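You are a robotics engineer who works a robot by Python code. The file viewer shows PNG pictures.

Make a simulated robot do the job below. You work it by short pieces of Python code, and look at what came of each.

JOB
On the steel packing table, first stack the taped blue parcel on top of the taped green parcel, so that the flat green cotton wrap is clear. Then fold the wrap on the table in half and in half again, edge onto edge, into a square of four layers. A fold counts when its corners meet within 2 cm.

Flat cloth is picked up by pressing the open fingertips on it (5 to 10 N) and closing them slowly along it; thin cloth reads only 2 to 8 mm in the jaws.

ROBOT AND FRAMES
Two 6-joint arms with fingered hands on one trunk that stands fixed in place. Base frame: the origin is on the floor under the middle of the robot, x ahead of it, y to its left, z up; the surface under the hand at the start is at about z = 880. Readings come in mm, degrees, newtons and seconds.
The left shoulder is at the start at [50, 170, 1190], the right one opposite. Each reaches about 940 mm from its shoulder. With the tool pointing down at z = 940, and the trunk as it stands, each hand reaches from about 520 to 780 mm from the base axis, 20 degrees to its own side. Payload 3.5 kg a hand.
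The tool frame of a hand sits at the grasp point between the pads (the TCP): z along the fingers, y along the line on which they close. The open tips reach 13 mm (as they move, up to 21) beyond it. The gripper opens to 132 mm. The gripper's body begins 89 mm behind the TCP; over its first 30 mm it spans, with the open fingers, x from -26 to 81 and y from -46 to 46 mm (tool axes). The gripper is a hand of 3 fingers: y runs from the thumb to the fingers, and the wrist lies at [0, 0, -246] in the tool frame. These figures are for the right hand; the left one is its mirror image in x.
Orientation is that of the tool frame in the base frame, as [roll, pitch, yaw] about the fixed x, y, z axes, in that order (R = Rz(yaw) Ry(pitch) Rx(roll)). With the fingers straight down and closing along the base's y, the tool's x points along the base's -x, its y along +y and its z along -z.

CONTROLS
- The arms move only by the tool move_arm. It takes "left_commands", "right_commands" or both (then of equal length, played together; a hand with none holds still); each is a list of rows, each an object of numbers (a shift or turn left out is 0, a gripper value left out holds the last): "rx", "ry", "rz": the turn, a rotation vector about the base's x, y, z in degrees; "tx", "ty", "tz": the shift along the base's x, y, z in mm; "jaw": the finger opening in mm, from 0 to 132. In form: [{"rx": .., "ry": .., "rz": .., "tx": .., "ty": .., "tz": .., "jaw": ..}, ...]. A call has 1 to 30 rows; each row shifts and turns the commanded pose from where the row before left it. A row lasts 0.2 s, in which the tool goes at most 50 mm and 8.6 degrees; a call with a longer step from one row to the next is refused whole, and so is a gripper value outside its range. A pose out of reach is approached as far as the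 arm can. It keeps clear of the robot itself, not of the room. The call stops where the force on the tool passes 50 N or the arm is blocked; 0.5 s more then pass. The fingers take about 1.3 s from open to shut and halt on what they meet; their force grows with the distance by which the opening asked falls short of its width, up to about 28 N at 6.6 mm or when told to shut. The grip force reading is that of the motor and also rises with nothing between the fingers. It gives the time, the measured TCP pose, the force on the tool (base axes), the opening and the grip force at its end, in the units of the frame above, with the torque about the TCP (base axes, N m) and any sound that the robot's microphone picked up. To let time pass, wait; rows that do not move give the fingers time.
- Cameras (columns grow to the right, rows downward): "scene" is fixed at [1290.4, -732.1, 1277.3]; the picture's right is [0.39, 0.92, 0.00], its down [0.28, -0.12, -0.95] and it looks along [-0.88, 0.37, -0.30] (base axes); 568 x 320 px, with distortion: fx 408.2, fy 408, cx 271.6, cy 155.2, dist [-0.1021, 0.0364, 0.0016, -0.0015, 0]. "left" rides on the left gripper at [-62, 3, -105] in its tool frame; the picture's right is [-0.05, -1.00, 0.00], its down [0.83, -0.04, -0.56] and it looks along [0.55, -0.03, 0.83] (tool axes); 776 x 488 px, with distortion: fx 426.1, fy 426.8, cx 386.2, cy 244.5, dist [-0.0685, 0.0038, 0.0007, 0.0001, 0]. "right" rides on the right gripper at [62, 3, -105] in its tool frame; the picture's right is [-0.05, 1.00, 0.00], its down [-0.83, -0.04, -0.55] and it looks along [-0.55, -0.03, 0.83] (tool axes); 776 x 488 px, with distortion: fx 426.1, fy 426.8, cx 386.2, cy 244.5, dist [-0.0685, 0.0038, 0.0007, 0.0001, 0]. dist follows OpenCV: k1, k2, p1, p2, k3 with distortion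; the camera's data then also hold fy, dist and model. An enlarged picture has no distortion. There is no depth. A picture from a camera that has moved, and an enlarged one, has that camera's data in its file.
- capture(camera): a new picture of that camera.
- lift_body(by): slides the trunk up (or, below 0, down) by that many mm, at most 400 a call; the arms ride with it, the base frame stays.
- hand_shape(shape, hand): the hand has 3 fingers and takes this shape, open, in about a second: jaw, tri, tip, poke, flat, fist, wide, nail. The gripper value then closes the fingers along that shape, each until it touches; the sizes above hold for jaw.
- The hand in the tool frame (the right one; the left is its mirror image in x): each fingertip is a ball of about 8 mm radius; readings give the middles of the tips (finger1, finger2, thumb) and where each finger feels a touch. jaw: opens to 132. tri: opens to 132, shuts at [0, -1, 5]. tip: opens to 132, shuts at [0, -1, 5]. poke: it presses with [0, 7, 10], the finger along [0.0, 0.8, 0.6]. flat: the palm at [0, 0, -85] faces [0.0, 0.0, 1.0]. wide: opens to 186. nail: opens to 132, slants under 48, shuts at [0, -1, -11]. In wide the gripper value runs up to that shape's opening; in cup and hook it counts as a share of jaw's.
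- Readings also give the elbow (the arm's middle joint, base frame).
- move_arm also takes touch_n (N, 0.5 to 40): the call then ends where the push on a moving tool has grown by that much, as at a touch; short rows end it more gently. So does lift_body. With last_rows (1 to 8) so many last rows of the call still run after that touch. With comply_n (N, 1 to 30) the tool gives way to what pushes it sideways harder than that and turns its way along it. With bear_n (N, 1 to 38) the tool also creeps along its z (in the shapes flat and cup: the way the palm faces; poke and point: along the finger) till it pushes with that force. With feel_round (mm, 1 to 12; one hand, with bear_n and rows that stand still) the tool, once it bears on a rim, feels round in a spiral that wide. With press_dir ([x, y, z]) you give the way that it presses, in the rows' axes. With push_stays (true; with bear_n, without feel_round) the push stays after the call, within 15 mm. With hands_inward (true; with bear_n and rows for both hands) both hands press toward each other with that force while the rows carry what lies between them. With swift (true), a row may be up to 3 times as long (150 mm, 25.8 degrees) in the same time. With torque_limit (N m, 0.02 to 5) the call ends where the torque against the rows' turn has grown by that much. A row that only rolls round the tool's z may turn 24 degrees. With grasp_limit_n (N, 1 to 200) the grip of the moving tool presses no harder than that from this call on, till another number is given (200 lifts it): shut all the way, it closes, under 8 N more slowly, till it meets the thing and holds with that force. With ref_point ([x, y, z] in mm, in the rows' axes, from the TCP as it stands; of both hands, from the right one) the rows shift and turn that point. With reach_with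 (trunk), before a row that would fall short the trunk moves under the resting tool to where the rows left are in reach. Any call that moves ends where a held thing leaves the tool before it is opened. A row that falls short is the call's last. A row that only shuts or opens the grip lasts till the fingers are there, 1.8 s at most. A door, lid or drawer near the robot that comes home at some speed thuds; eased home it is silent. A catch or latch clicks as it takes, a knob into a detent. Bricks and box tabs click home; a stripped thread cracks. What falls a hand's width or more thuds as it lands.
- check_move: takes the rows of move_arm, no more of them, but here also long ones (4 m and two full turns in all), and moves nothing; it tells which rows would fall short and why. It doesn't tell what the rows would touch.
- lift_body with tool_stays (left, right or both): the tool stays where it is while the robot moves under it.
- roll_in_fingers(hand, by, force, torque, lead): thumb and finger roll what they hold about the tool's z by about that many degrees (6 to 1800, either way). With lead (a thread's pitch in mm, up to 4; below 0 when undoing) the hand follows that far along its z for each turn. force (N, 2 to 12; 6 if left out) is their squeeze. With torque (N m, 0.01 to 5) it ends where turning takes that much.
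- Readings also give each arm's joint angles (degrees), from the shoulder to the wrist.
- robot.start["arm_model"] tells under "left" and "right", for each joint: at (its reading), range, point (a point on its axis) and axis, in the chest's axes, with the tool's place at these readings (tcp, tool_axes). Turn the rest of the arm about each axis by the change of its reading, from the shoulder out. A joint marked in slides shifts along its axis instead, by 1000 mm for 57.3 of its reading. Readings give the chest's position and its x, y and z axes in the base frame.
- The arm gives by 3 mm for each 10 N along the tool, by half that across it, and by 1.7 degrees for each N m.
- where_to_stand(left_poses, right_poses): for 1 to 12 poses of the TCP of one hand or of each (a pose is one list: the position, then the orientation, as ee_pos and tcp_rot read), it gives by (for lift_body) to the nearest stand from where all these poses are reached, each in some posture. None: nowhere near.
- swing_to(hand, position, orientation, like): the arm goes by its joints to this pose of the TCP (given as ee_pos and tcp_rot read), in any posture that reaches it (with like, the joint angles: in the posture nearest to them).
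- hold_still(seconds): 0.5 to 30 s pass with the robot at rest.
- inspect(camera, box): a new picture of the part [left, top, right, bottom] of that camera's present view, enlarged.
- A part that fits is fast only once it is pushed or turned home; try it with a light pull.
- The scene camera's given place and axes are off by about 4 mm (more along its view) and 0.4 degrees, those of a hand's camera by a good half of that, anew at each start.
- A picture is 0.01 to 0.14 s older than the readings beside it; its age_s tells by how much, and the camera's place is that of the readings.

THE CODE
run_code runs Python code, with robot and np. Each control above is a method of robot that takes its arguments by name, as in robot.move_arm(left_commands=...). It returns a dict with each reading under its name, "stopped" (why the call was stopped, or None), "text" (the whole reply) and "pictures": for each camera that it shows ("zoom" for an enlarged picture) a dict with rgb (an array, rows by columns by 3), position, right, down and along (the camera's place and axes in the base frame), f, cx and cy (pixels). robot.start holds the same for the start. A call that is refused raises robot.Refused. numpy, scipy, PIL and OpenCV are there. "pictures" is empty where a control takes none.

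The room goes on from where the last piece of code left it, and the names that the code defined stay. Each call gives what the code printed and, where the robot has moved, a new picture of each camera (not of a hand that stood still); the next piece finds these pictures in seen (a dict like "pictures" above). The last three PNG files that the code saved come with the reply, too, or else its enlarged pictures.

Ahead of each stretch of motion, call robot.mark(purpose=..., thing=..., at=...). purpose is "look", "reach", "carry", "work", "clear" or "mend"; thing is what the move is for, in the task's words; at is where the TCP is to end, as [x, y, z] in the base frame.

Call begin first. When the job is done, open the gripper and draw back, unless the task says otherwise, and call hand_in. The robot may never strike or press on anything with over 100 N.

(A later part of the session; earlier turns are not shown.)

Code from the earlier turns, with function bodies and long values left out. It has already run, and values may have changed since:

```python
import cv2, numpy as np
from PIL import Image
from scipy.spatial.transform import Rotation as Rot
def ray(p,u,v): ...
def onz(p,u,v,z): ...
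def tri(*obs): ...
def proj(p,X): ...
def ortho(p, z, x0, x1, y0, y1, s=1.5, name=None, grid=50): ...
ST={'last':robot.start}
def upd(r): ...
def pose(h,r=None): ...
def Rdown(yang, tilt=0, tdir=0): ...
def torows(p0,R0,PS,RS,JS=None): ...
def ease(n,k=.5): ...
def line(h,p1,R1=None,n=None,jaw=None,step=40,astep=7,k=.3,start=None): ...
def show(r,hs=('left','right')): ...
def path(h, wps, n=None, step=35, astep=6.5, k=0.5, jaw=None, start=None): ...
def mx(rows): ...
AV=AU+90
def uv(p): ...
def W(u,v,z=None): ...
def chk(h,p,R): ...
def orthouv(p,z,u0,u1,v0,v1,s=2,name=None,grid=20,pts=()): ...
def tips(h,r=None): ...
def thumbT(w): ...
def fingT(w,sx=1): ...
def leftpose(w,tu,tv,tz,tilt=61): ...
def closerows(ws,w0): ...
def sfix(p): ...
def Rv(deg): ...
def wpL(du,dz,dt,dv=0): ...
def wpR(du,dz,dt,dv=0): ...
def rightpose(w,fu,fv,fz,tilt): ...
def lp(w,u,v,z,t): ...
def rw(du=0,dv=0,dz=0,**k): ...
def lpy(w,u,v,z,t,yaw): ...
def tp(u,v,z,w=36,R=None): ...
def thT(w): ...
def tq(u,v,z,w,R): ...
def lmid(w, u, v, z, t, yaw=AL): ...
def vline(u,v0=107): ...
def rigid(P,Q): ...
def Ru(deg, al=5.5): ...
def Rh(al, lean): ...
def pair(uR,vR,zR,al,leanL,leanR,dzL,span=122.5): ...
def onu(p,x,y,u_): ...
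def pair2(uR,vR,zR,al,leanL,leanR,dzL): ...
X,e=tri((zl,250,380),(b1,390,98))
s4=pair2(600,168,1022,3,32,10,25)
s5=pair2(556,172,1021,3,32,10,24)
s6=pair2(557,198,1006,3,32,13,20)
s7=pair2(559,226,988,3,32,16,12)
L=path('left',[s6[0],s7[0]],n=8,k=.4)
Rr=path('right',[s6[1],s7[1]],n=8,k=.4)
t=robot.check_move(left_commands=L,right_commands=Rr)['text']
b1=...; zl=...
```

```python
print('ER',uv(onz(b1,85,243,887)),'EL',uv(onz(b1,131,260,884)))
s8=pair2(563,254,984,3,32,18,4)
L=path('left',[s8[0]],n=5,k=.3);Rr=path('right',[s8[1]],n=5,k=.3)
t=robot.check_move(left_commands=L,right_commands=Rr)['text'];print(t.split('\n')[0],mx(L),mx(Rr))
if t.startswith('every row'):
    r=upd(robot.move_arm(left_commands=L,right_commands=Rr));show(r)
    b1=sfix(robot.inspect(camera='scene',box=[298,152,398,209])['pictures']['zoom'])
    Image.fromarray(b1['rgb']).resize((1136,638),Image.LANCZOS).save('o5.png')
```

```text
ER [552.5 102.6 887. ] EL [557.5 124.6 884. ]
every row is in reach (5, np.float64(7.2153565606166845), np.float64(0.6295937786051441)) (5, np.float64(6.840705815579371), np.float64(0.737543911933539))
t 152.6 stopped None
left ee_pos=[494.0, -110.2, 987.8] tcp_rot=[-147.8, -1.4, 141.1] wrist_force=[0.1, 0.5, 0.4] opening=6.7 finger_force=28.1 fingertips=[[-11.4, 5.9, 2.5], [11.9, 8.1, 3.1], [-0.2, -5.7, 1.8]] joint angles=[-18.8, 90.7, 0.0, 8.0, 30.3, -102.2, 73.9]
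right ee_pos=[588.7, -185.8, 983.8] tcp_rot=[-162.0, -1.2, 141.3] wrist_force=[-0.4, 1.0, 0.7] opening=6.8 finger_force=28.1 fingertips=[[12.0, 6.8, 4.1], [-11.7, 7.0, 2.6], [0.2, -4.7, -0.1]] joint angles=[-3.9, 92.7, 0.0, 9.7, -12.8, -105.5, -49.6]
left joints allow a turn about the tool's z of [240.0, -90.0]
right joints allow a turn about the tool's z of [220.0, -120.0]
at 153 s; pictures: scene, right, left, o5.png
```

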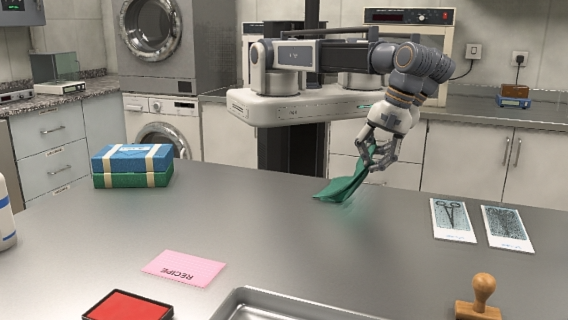

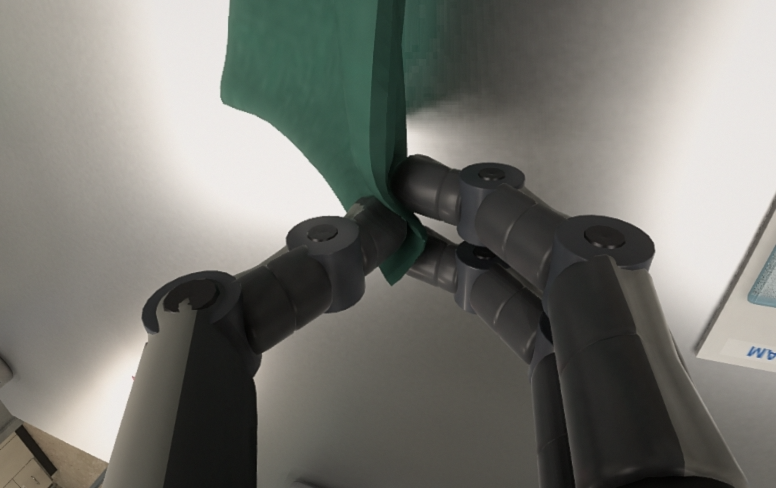

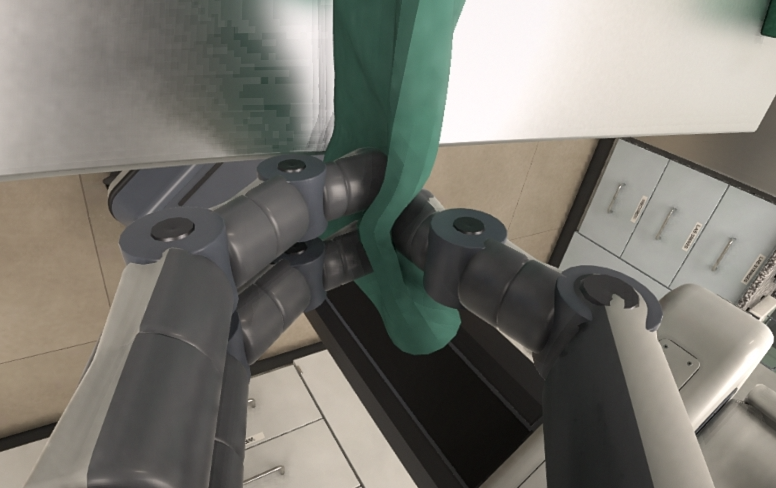

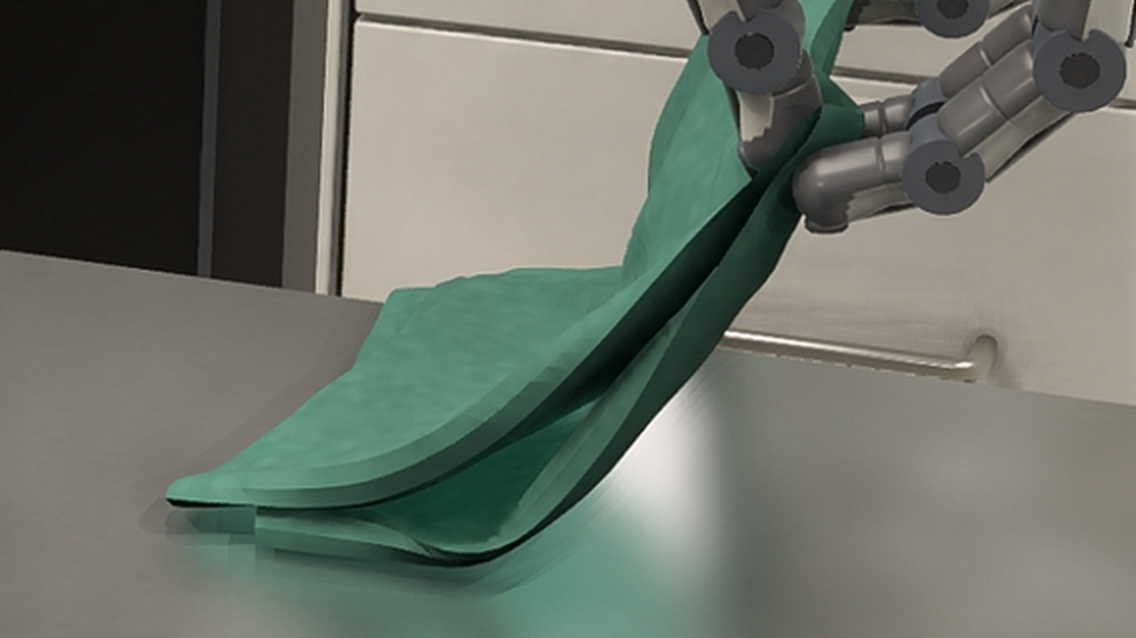

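```python
import inspect as _i
from PIL import Image
c0=robot.capture(camera='scene')['pictures']['scene']
cl=robot.capture(camera='left')['pictures']['left']
cr=robot.capture(camera='right')['pictures']['right']
z=robot.inspect(camera='scene',box=[230,90,450,214])['pictures']['zoom']
Image.fromarray(z['rgb']).resize((1136,638),Image.LANCZOS).save('z.png')
Image.fromarray(cl['rgb']).save('l.png'); Image.fromarray(cr['rgb']).save('r.png')
```

```text
at 153 s; pictures: z.png, l.png, r.png
```

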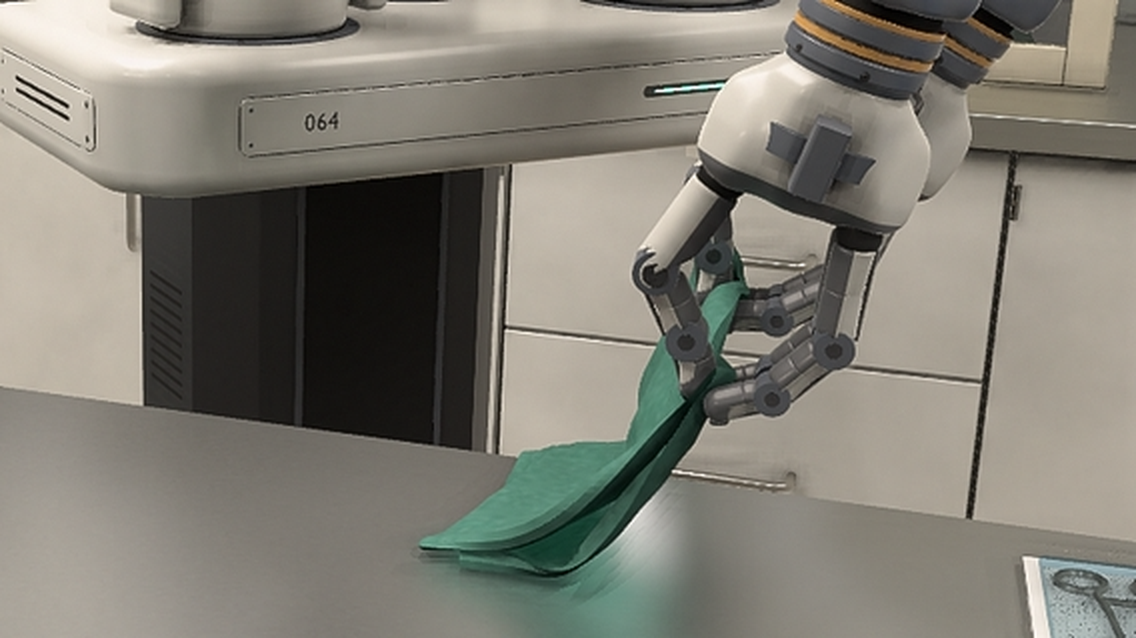

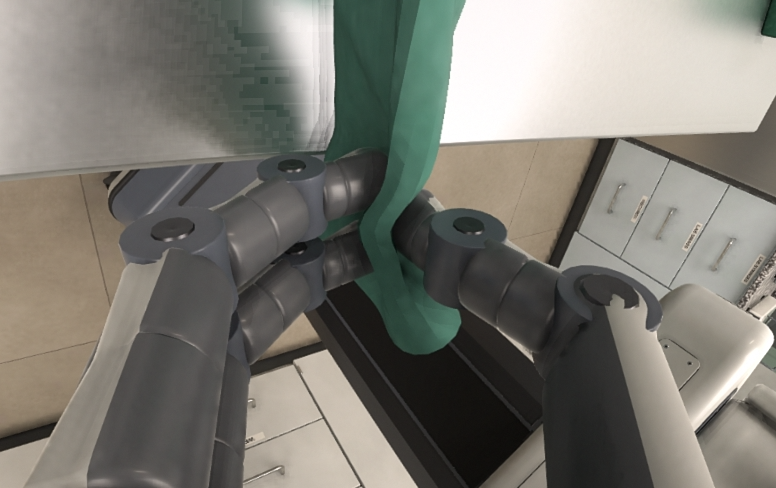

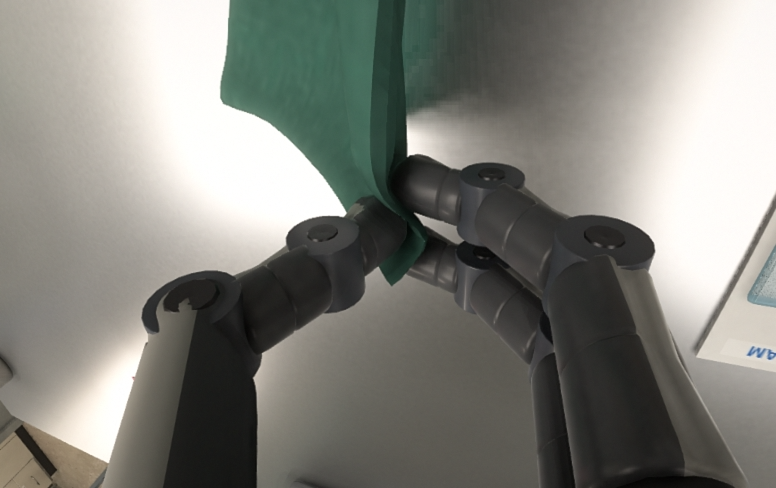

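```python
b2=robot.inspect(camera='scene',box=[298,152,398,209])['pictures']['zoom']
Image.fromarray(b2['rgb']).resize((1136,638),Image.LANCZOS).save('z.png')
Image.fromarray(c0['rgb']).resize((1136,640),Image.LANCZOS).save('s.png')
show(ST['last'])
for nm,(x,y) in dict(ER=(83,248),EL=(128,258)).items():
    print(nm,uv(onz(sfix(b2),x,y,883)))
print(uv(onz(cr,222,102,884)))
print(uv(np.array(c0['position'])))
```

```text
t 152.6 stopped None
left ee_pos=[494.0, -110.2, 987.8] tcp_rot=[-147.8, -1.4, 141.1] wrist_force=[0.1, 0.5, 0.4] opening=6.7 finger_force=28.1 fingertips=[[-11.4, 5.9, 2.5], [11.9, 8.1, 3.1], [-0.2, -5.7, 1.8]] joint angles=[-18.8, 90.7, 0.0, 8.0, 30.3, -102.2, 73.9]
right ee_pos=[588.7, -185.8, 983.8] tcp_rot=[-162.0, -1.2, 141.3] wrist_force=[-0.4, 1.0, 0.7] opening=6.8 finger_force=28.1 fingertips=[[12.0, 6.8, 4.1], [-11.7, 7.0, 2.6], [0.2, -4.7, -0.1]] joint angles=[-3.9, 92.7, 0.0, 9.7, -12.8, -105.5, -49.6]
left joints allow a turn about the tool's z of [240.0, -90.0]
right joints allow a turn about the tool's z of [220.0, -120.0]
ER [554.9 122.6 883. ]
EL [559.1 143.6 883. ]
[563.6 125.3 884. ]
[1449.3  316.8 1277.3]
at 153 s; pictures: z.png, s.png
```

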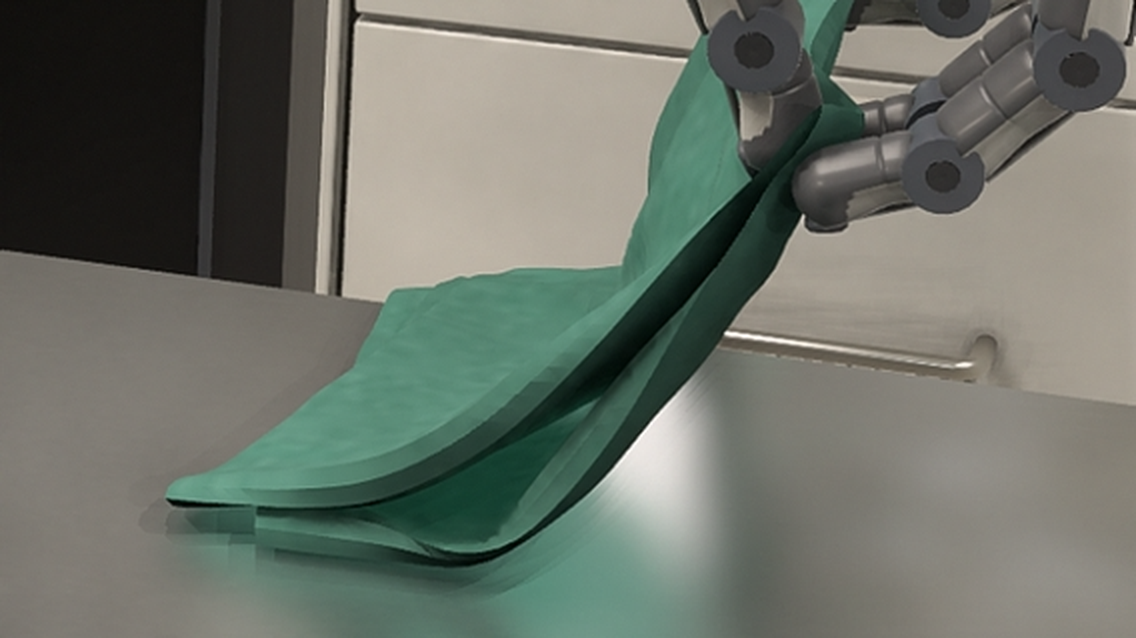

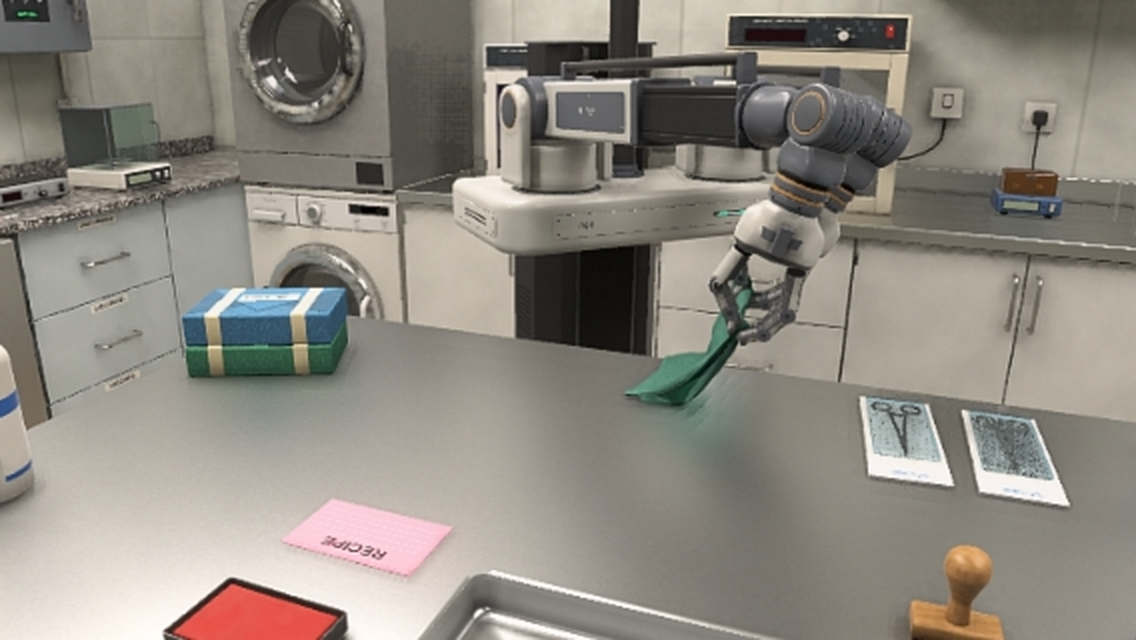

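```python
s9a=pair2(572,284,972,4,32,20,2)
s9=pair2(584,297,950,5,32,22,0)
def rows2(seq):
    L=torows(*pose('left'),[s[0][0] for s in seq],[s[0][1] for s in seq])
    R=torows(*pose('right'),[s[1][0] for s in seq],[s[1][1] for s in seq])
    return L,R
s9b=pair2(581,294,956,4.8,32,21.5,0.5)
s10=pair2(603,337,915,8,32,25,-5)
L,R=rows2([s9a,s9b,s9,s10])
print(robot.check_move(left_commands=L,right_commands=R)['text'])
L,R=rows2([s9a,s9b,s9]);print(mx(L),mx(R))
robot.mark(purpose='work',thing='green cotton wrap: second fold, lay the crease down',at=[float(x) for x in s9[1][0]])
r=upd(robot.move_arm(left_commands=L,right_commands=R));show(r)
b3=robot.inspect(camera='scene',box=[298,160,418,228])['pictures']['zoom']
Image.fromarray(b3['rgb']).resize((1136,638),Image.LANCZOS).save('z.png')
```

```text
every row is in reach
left fingertips at the last pose, as now bent (base frame): [[585.0, -87.0, 905.0], [566.0, -72.0, 903.0], [569.0, -88.0, 913.0]]
right fingertips at the last pose, as now bent (base frame): [[667.0, -143.0, 908.0], [687.0, -156.0, 910.0], [671.0, -157.0, 917.0]]
(3, np.float64(32.08711518225823), np.float64(1.2702051985417275)) (3, np.float64(32.90714492629221), np.float64(2.237682347267437))
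t 153.8 stopped None
left ee_pos=[535.1, -95.7, 951.0] tcp_rot=[-148.0, 0.1, 143.3] wrist_force=[0.5, 0.6, 0.2] opening=6.7 finger_force=28.2 fingertips=[[-11.4, 5.9, 2.5], [12.6, 7.1, 2.8], [-0.2, -5.7, 1.8]] joint angles=[-15.9, 87.0, 0.0, 9.5, 30.0, -98.2, 70.6]
right ee_pos=[632.2, -170.4, 949.9] tcp_rot=[-158.1, -0.2, 143.1] wrist_force=[-0.5, 0.6, -0.8] opening=6.8 finger_force=28.2 fingertips=[[12.0, 6.8, 4.1], [-11.7, 7.0, 2.6], [0.2, -4.7, -0.1]] joint angles=[-6.5, 89.0, 0.0, 12.7, -16.1, -104.0, -48.6]
left joints allow a turn about the tool's z of [240.0, -100.0]
right joints allow a turn about the tool's z of [220.0, -120.0]
at 154 s; pictures: scene, right, left, z.png
```

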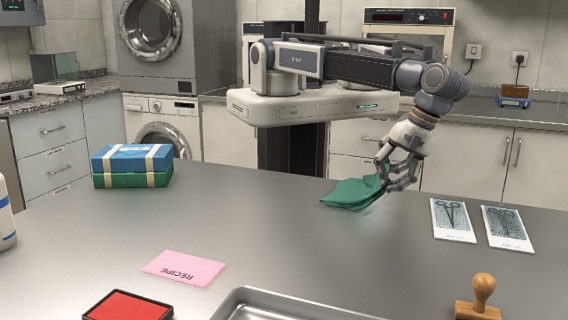

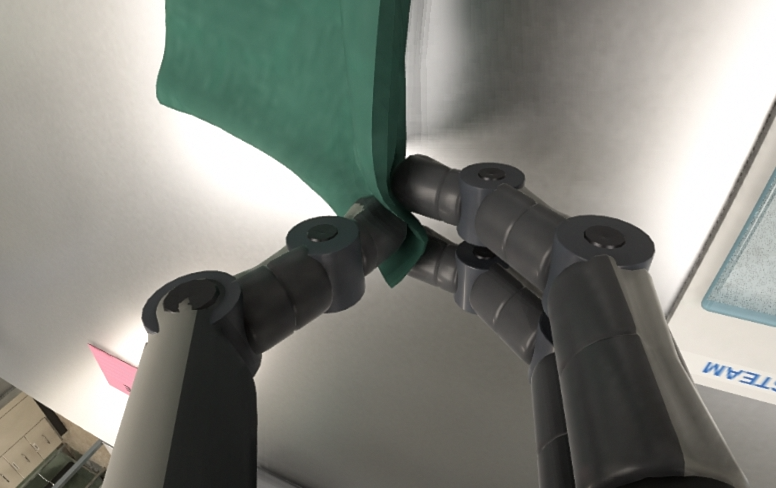

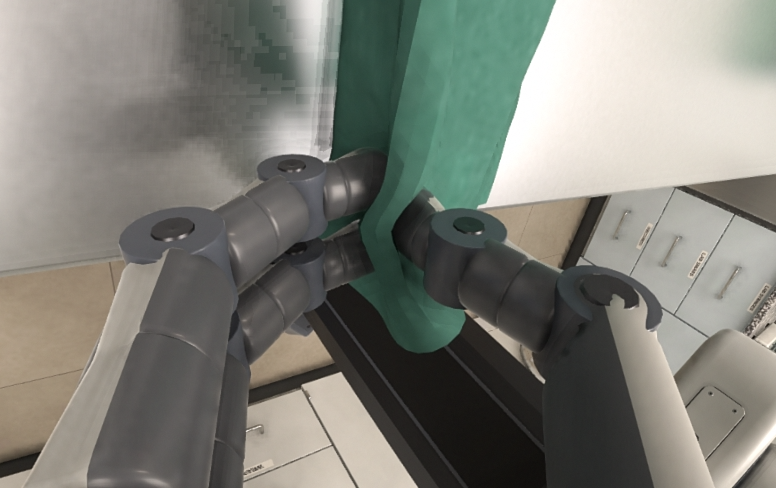

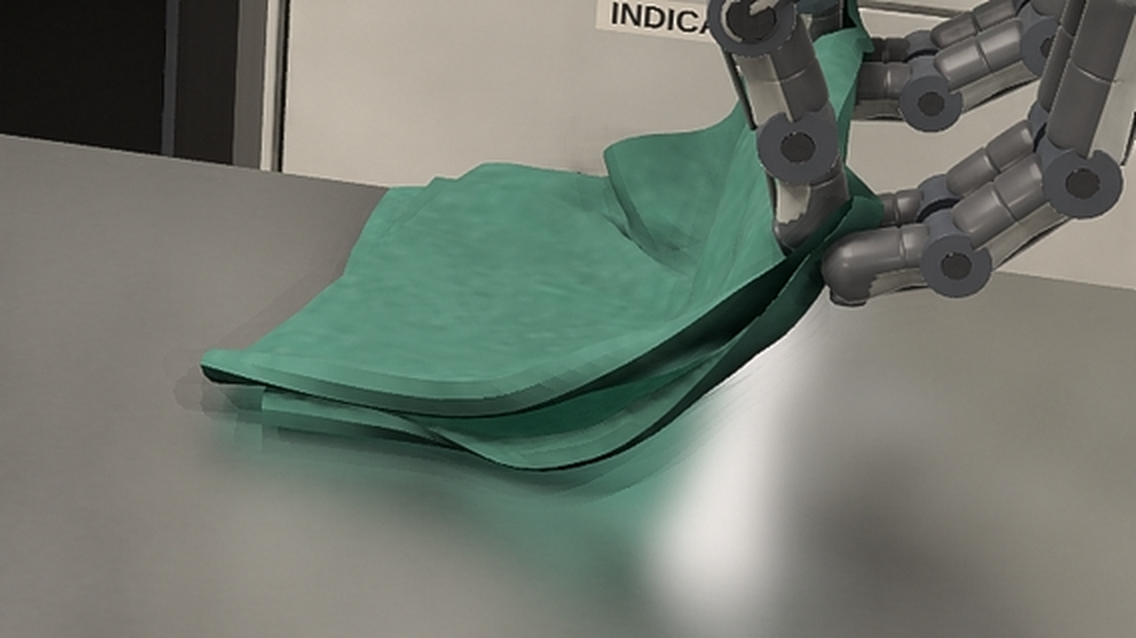

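```python
b4=robot.inspect(camera='scene',box=[315,163,410,216])['pictures']['zoom']
Image.fromarray(b4['rgb']).resize((1136,638),Image.LANCZOS).save('z.png')
l4=robot.inspect(camera='left',box=[320,0,680,300])['pictures']['zoom']
Image.fromarray(l4['rgb']).save('l.png');print(l4['rgb'].shape)
cl=seen['left'];cr=seen['right']
print('ER',[np.round(x,1) for x in (uv(tri((sfix(b3),102,183),(cr,159,101))[0]),tri((sfix(b3),102,183),(cr,159,101))[1])])
print('EL',uv(onz(sfix(b3),131,200,884)))
for x,y in [(555,0),(520,80),(505,140),(488,200)]: print(uv(onz(cl,x,y,886)))
for x,y in [(388,190),(345,275),(432,178),(485,164)]: print(uv(onz(sfix(b3),x/2,y/2,886)))
```

```text
(487, 776, 3)
ER [array([585.3, 147.5, 891.2]), array([0.5, 0.5])]
EL [584.4 162.1 884. ]
[528.7 157.4 886. ]
[490.3 167.8 886. ]
[458.6 167.2 886. ]
[422.5 168.  886. ]
[433.9 167.6 886. ]
[501.1 167.6 886. ]
[420.2 177.9 886. ]
[403.8 190.7 886. ]
at 154 s; pictures: z.png, l.png
```

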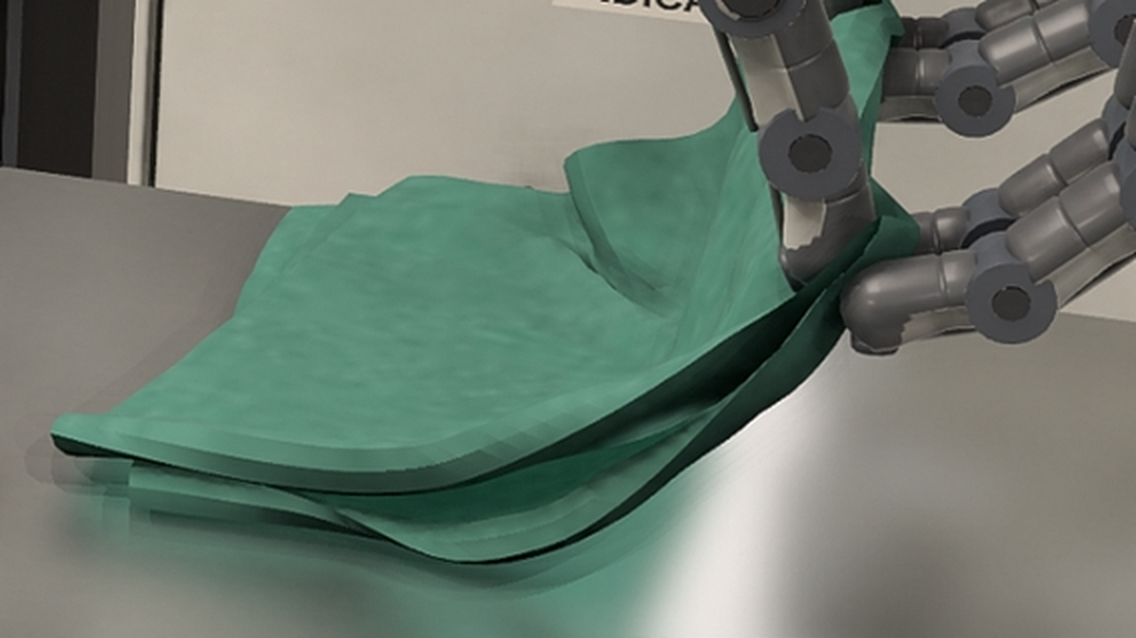

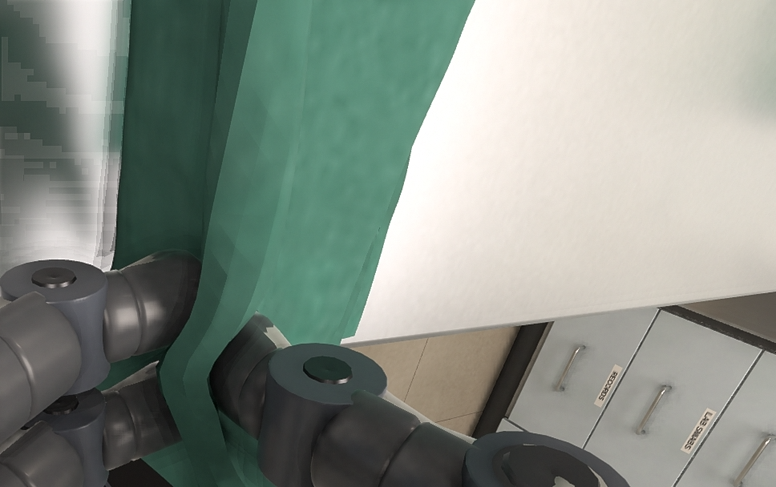

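```python
q1=pair2(592,301,947,1,32,20,0)
q2=pair2(606,309,940,-2,32,18,-1)
q3=pair2(614,318,932,-4,32,17,-3)
q4=pair2(617,338,913,-4,32,16,-5)
L,R=rows2([q1,q2,q3,q4])
print(robot.check_move(left_commands=L,right_commands=R)['text'])
L,R=rows2([q1,q2,q3]);print(mx(L),mx(R))
robot.mark(purpose='work',thing='green cotton wrap: second fold, lay the crease down',at=[float(x) for x in q3[1][0]])
r=upd(robot.move_arm(left_commands=L,right_commands=R));show(r)
b5=robot.inspect(camera='scene',box=[310,168,420,230])['pictures']['zoom']
Image.fromarray(b5['rgb']).resize((1136,638),Image.LANCZOS).save('z.png')
```

```text
every row is in reach
left fingertips at the last pose, as now bent (base frame): [[611.0, -78.0, 902.0], [595.0, -61.0, 901.0], [596.0, -76.0, 910.0]]
right fingertips at the last pose, as now bent (base frame): [[681.0, -148.0, 907.0], [698.0, -165.0, 909.0], [682.0, -163.0, 915.0]]
(3, np.float64(21.622725377807537), np.float64(4.1998748615529085)) (3, np.float64(17.57794714407802), np.float64(4.435343534315523))
t 155.0 stopped None
left ee_pos=[584.3, -85.7, 930.9] tcp_rot=[-147.9, 1.3, 133.9] wrist_force=[-1.4, -0.9, 0.9] opening=6.7 finger_force=28.2 fingertips=[[-11.4, 5.9, 2.5], [12.6, 7.1, 2.8], [-0.2, -5.7, 1.8]] joint angles=[-14.4, 85.5, 0.0, 13.0, 28.1, -101.2, 59.7]
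right ee_pos=[669.2, -173.3, 932.6] tcp_rot=[-162.7, 1.2, 134.0] wrist_force=[-1.0, 0.1, -1.1] opening=6.8 finger_force=28.2 fingertips=[[12.0, 6.8, 4.1], [-11.7, 7.0, 2.6], [0.2, -4.7, -0.1]] joint angles=[-4.3, 88.1, 0.0, 14.3, -12.0, -100.6, -40.4]
left joints allow a turn about the tool's z of [230.0, -110.0]
right joints allow a turn about the tool's z of [210.0, -130.0]
at 155 s; pictures: scene, right, left, z.png
```

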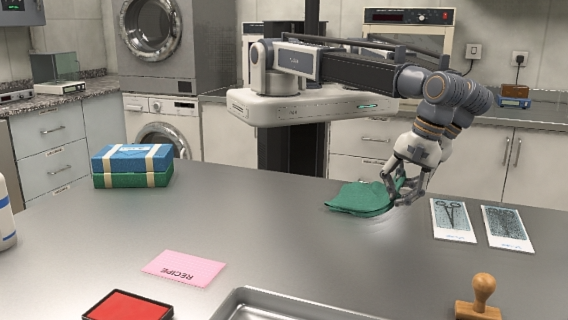

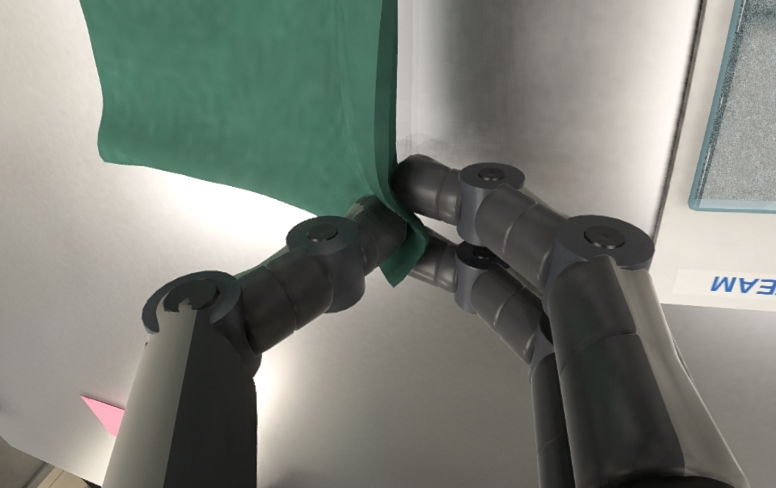

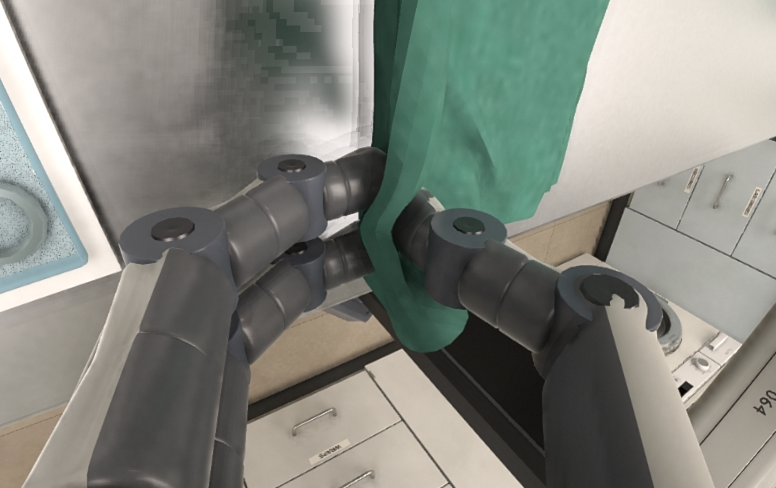

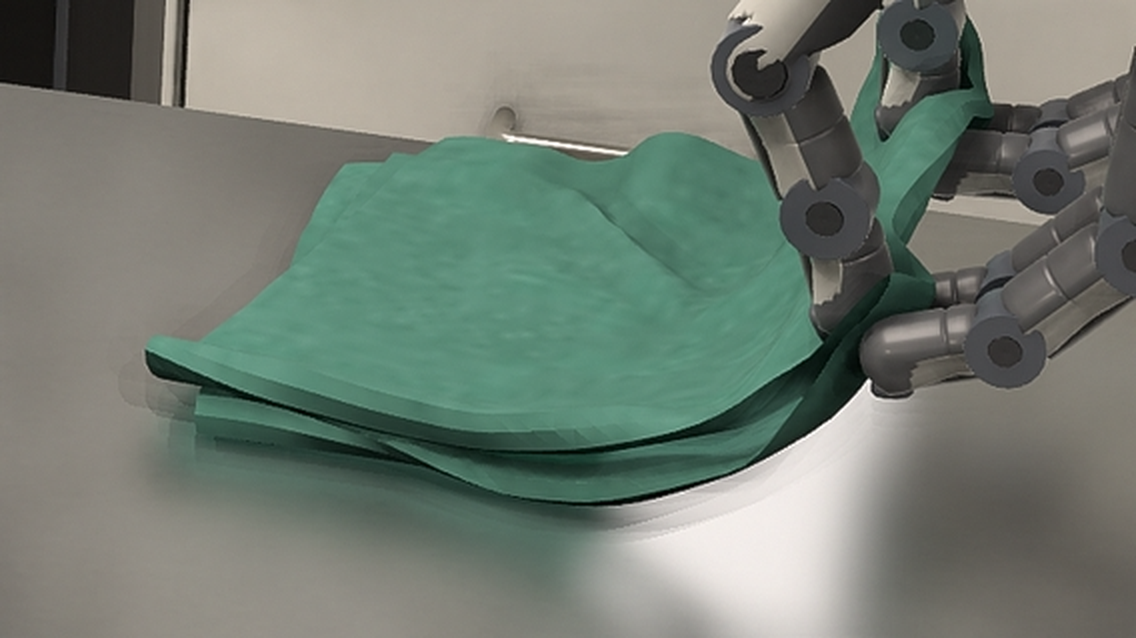

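```python
cl=seen['left'];cr=seen['right']
l5=robot.inspect(camera='left',box=[440,110,640,236])['pictures']['zoom']
Image.fromarray(l5['rgb']).save('l.png')
b6=robot.inspect(camera='scene',box=[325,170,389,206])['pictures']['zoom']
Image.fromarray(b6['rgb']).resize((1136,638),Image.LANCZOS).save('z.png')
x,e=tri((sfix(b5),74,175),(cr,101,160));print('ER',uv(x),e)
print('EL',uv(onz(sfix(b5),98,203,884)))
```

```text
ER [610.6 163.9 896.8] [0.2, 0.2]
EL [608.4 174.7 884. ]
at 155 s; pictures: l.png, z.png
```

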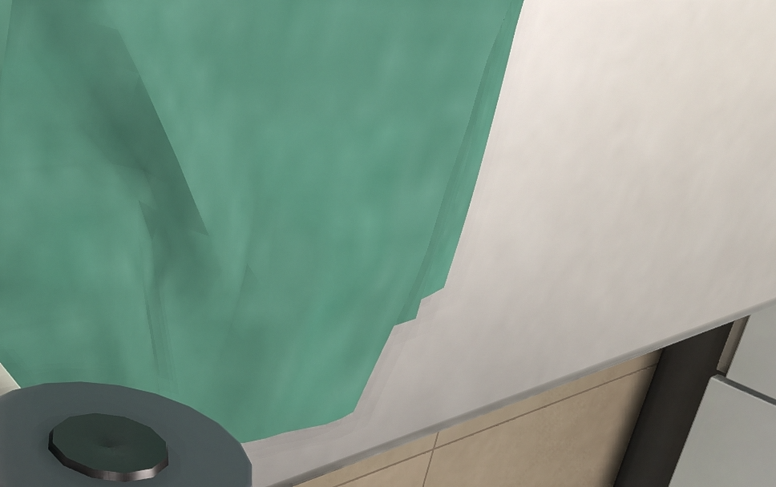

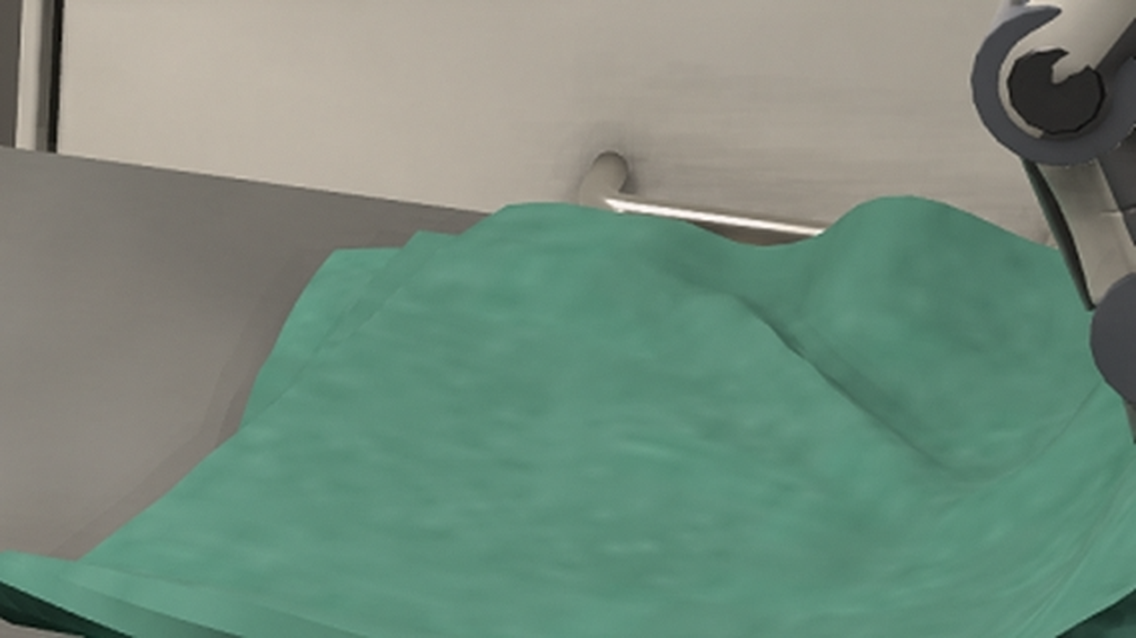

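```python
for nm,a,b in [('top',(355,412),(505,205)),('2nd',(416,319),(415,232)),('3rd',(445,288),(332,252))]:
    x,e=tri((l5,*a),(sfix(b6),b[0]/2,b[1]/2));print(nm,np.round(uv(x),1),e, np.round(uv(onz(l5,*a,886)),1))
print(np.round(uv(onz(l5,500,410,880)),1),np.round(uv(onz(l5,770,303,880)),1))
im=l5['rgb'].astype(float);g=im[...,1]
crop=im[150:470,230:560];crop=np.clip((crop-crop[...,1].mean()*np.array([.55,.8,.7]))*3+60,0,255).astype(np.uint8)
l6=robot.inspect(camera='left',box=[470,140,600,222])['pictures']['zoom']
a=l6['rgb'].astype(float)[...,1];a=np.clip((a-105)*4.5,0,255).astype(np.uint8)
Image.fromarray(a).save('l.png')
a=b6['rgb'].astype(float)[...,1];a=np.clip((a-110)*4,0,255).astype(np.uint8)
Image.fromarray(a).resize((1136,638),Image.LANCZOS).save('z.png')
```

```text
top [432.2 204.3 888.1] [1.1, 1.1] [429.  199.6 886. ]
2nd [443.9 192.6 886.7] [1.2, 1.2] [442.1 189.7 886. ]
3rd [443.7 180.4 881.9] [1.3, 1.3] [445.8 184.4 886. ]
[410.1 151.3 880. ] [407.2  68.  880. ]
at 155 s; pictures: l.png, z.png
```

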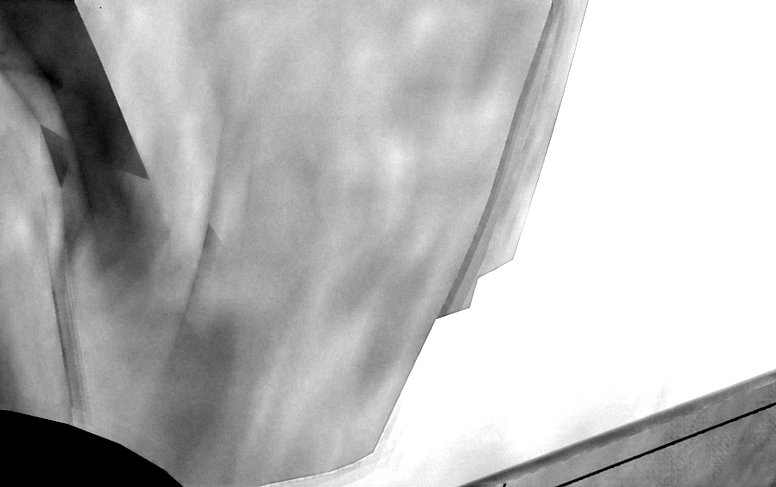

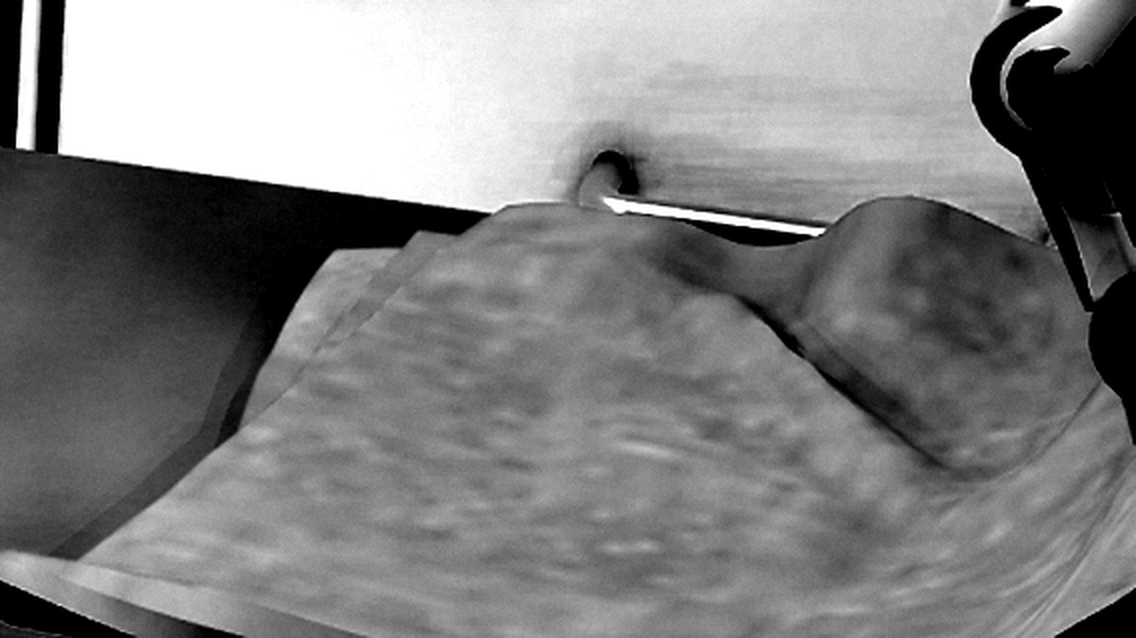

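```python
names=list(globals().keys())
out=[]
for k in names[-170:]:
    v=globals()[k]
    if isinstance(v,dict) and 'rgb' in v: out.append(f"{k}:PIC{v['rgb'].shape[:2]}@{np.round(uv(np.array(v['position'])))}f{v['f']:.0f}")
    elif isinstance(v,np.ndarray) and v.size<=8: out.append(f"{k}={np.round(v,1).tolist()}")
    else: out.append(k)
print(' | '.join(out))
import os,glob
print(sorted(glob.glob('*.png'),key=os.path.getmtime))
```

```text
Rr | P2 | orthouv | tips | a1:PIC(319, 568)@[1448.  324. 1277.]f3608 | a2:PIC(319, 568)@[1448.  324. 1277.]f2468 | brentq | thumbT | fingT | leftpose | w | R | ph | closerows | P3 | pl:PIC(488, 776)@[ 590.  206. 1120.]f426 | pa=[771.8, -375.2, 904.0] | Ra | _ | pb=[762.0, -389.2, 904.0] | Rb_ | pc=[760.0, -391.4, 899.5] | Rc | p0=[436.3, -246.4, 898.3] | R0 | ws | P4 | sfix | Rv | pL0=[749.3, -404.5, 897.8] | RL0 | pR0=[582.5, -588.7, 892.7] | RR0 | uL0=[827.8, 199.3, 897.8] | uR0=[826.7, -49.2, 892.7] | wpL | wpR | o=[461, 109] | d=[-18.2, 80.0] | P5 | P6 | P7 | pL=[423.5, -262.3, 893.3] | RLn | pt=[564.0, -206.2, 911.1] | Rt | rightpose | lp | s0L | s0R | P8 | im1 | im2 | P9 | P10 | cR=[654.3, -85.2, 882.0] | cL=[628.2, 275.1, 882.0] | Dd=[483.0, -86.5] | Cc=[454.7, 272.3] | mo=[468.8, 92.9] | mc=[641.3, 95.0] | RR2 | rw | a3:PIC(319, 568)@[1448.  324. 1277.]f2376 | lpy | tt | ps | P11 | a4:PIC(319, 568)@[1448.  324. 1277.]f4581 | X=[454.4, -185.2, 917.8] | e | X2=[535.9, -91.4, 890.0] | X3=[509.1, -92.3, 887.1] | X4=[528.6, -99.5, 880.8] | pR=[531.5, -319.1, 898.4] | RRn | q | P12 | Rj | tp | T | RjL | RjR | thT | tq | pr_ | P13 | RjR2 | AL | lmid | vline | RR3 | pl_ | b1:PIC(319, 568)@[1448.  324. 1277.]f2258 | b2:PIC(319, 568)@[1449.  317. 1277.]f2258 | D_=[481.0, -74.2, 881.0] | A_=[477.5, -64.1, 886.0] | ER=[649.5, -57.6] |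 B_=[443.3, 285.4, 895.0] | EL=[614.5, 293.3] | al | v0 | a_=[500.0, 49.2] | nrm=[-0.1, 1.0] | rf | TL | TR | P14 | D2=[538.1, -81.4, 881.0] | A2=[530.2, -74.5, 886.0] | ER2=[685.4, -12.9, 887.0] | B2=[435.3, 253.9, 895.0] | EL2=[602.4, 273.0, 883.5] | rigid | fR | an | fL | an2 | nn=[-0.1, 1.0] | u_ | h | m=[487.0, 110.0] | b_=[481.8, 129.1] | Ru | tl | RL4 | RLm | Rh | pair | w1 | w2 | w3 | w4 | onu | nme | us | pair2 | s1 | s2 | s3 | s4 | s5 | s6 | s7 | s8 | _i | c0:PIC(320, 568)@[1449.  317. 1277.]f408 | cl:PIC(488, 776)@[ 557.  382. 1019.]f426 | cr:PIC(488, 776)@[ 553.  357. 1032.]f426 | nm | x=[450.7, -162.0, 881.9] | y | s9a | s9 | rows2 | s9b | s10 | b3:PIC(319, 568)@[1449.  317. 1277.]f1885 | b4:PIC(319, 568)@[1449.  317. 1277.]f2390 | l4:PIC(487, 776)@[ 519.  349. 1038.]f655 | q1 | q2 | q3 | q4 | b5:PIC(319, 568)@[1449.  317. 1277.]f2058 | l5:PIC(487, 776)@[ 557.  382. 1019.]f1586 | b6:PIC(319, 568)@[1449.  317. 1277.]f3558 | im | crop | l6:PIC(487, 776)@[ 557.  382. 1019.]f2456
['o_scene.png', 'o_right.png', 'o_left.png', 'o1.png', 'o2.png', 'e1.png', 'e2.png', 'o3.png', 'o6.png', 'o4.png', 'o5.png', 'r.png', 's.png', 'l.png', 'z.png']
at 155 s; pictures: none, as the robot has not moved
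```

```python
print('pouch',np.round(uv(onz(cl,120,268,882))),np.round(uv(onz(cl,0,0,882))),np.round(uv(onz(cr,658,235,882))),np.round(uv(onz(cr,703,0,882))))
def Rvv(deg):
    a_=np.radians(AV);return Rot.from_rotvec(np.array([np.cos(a_),np.sin(a_),0])*np.radians(deg))
def adj(s,t): return s[0],(s[1][0],Rvv(t)*s[1][1])
q4=adj(pair2(615,326,923,-5,31,21,-3),-3)
q5=adj(pair2(615,333,912,-6,30,24,-1),-6)
L,R=rows2([q4,q5])
ck=robot.check_move(left_commands=L,right_commands=R)['text'];print(ck)
if 'every row is in reach' in ck:
    robot.mark(purpose='work',thing='green cotton wrap: second fold, lay the crease down',at=[float(x) for x in q5[1][0]])
    r=upd(robot.move_arm(left_commands=L,right_commands=R));show(r)
    b7=robot.inspect(camera='scene',box=[315,172,425,234])['pictures']['zoom']
    Image.fromarray(b7['rgb']).resize((1136,638),Image.LANCZOS).save('z.png')
```

```text
pouch [475. 400. 882.] [553. 401. 882.] [646. 404. 882.] [569. 402. 882.]
every row is in reach
left fingertips at the last pose, as now bent (base frame): [[609.0, -78.0, 903.0], [594.0, -59.0, 903.0], [594.0, -75.0, 911.0]]
right fingertips at the last pose, as now bent (base frame): [[677.0, -151.0, 904.0], [693.0, -168.0, 907.0], [677.0, -166.0, 914.0]]
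t 156.1 stopped None
left ee_pos=[597.9, -69.7, 908.0] tcp_rot=[-149.3, 0.3, 132.5] wrist_force=[2.4, 0.4, -2.8] opening=6.4 finger_force=28.2 fingertips=[[-11.8, 7.6, 3.2], [12.6, 7.1, 2.8], [-0.2, -5.7, 1.8]] joint angles=[-13.6, 84.0, 0.0, 13.8, 25.7, -100.9, 57.1]
right ee_pos=[680.7, -163.9, 912.0] tcp_rot=[-157.7, 5.7, 132.3] wrist_force=[-3.2, -1.5, 1.8] opening=6.8 finger_force=27.8 fingertips=[[12.0, 6.8, 4.1], [-11.7, 7.0, 2.6], [0.2, -4.7, -0.1]] joint angles=[-7.3, 85.8, 0.0, 15.5, -17.5, -100.9, -34.9]
left joints allow a turn about the tool's z of [230.0, -110.0]
right joints allow a turn about the tool's z of [200.0, -130.0]
at 156 s; pictures: scene, right, left, z.png
```

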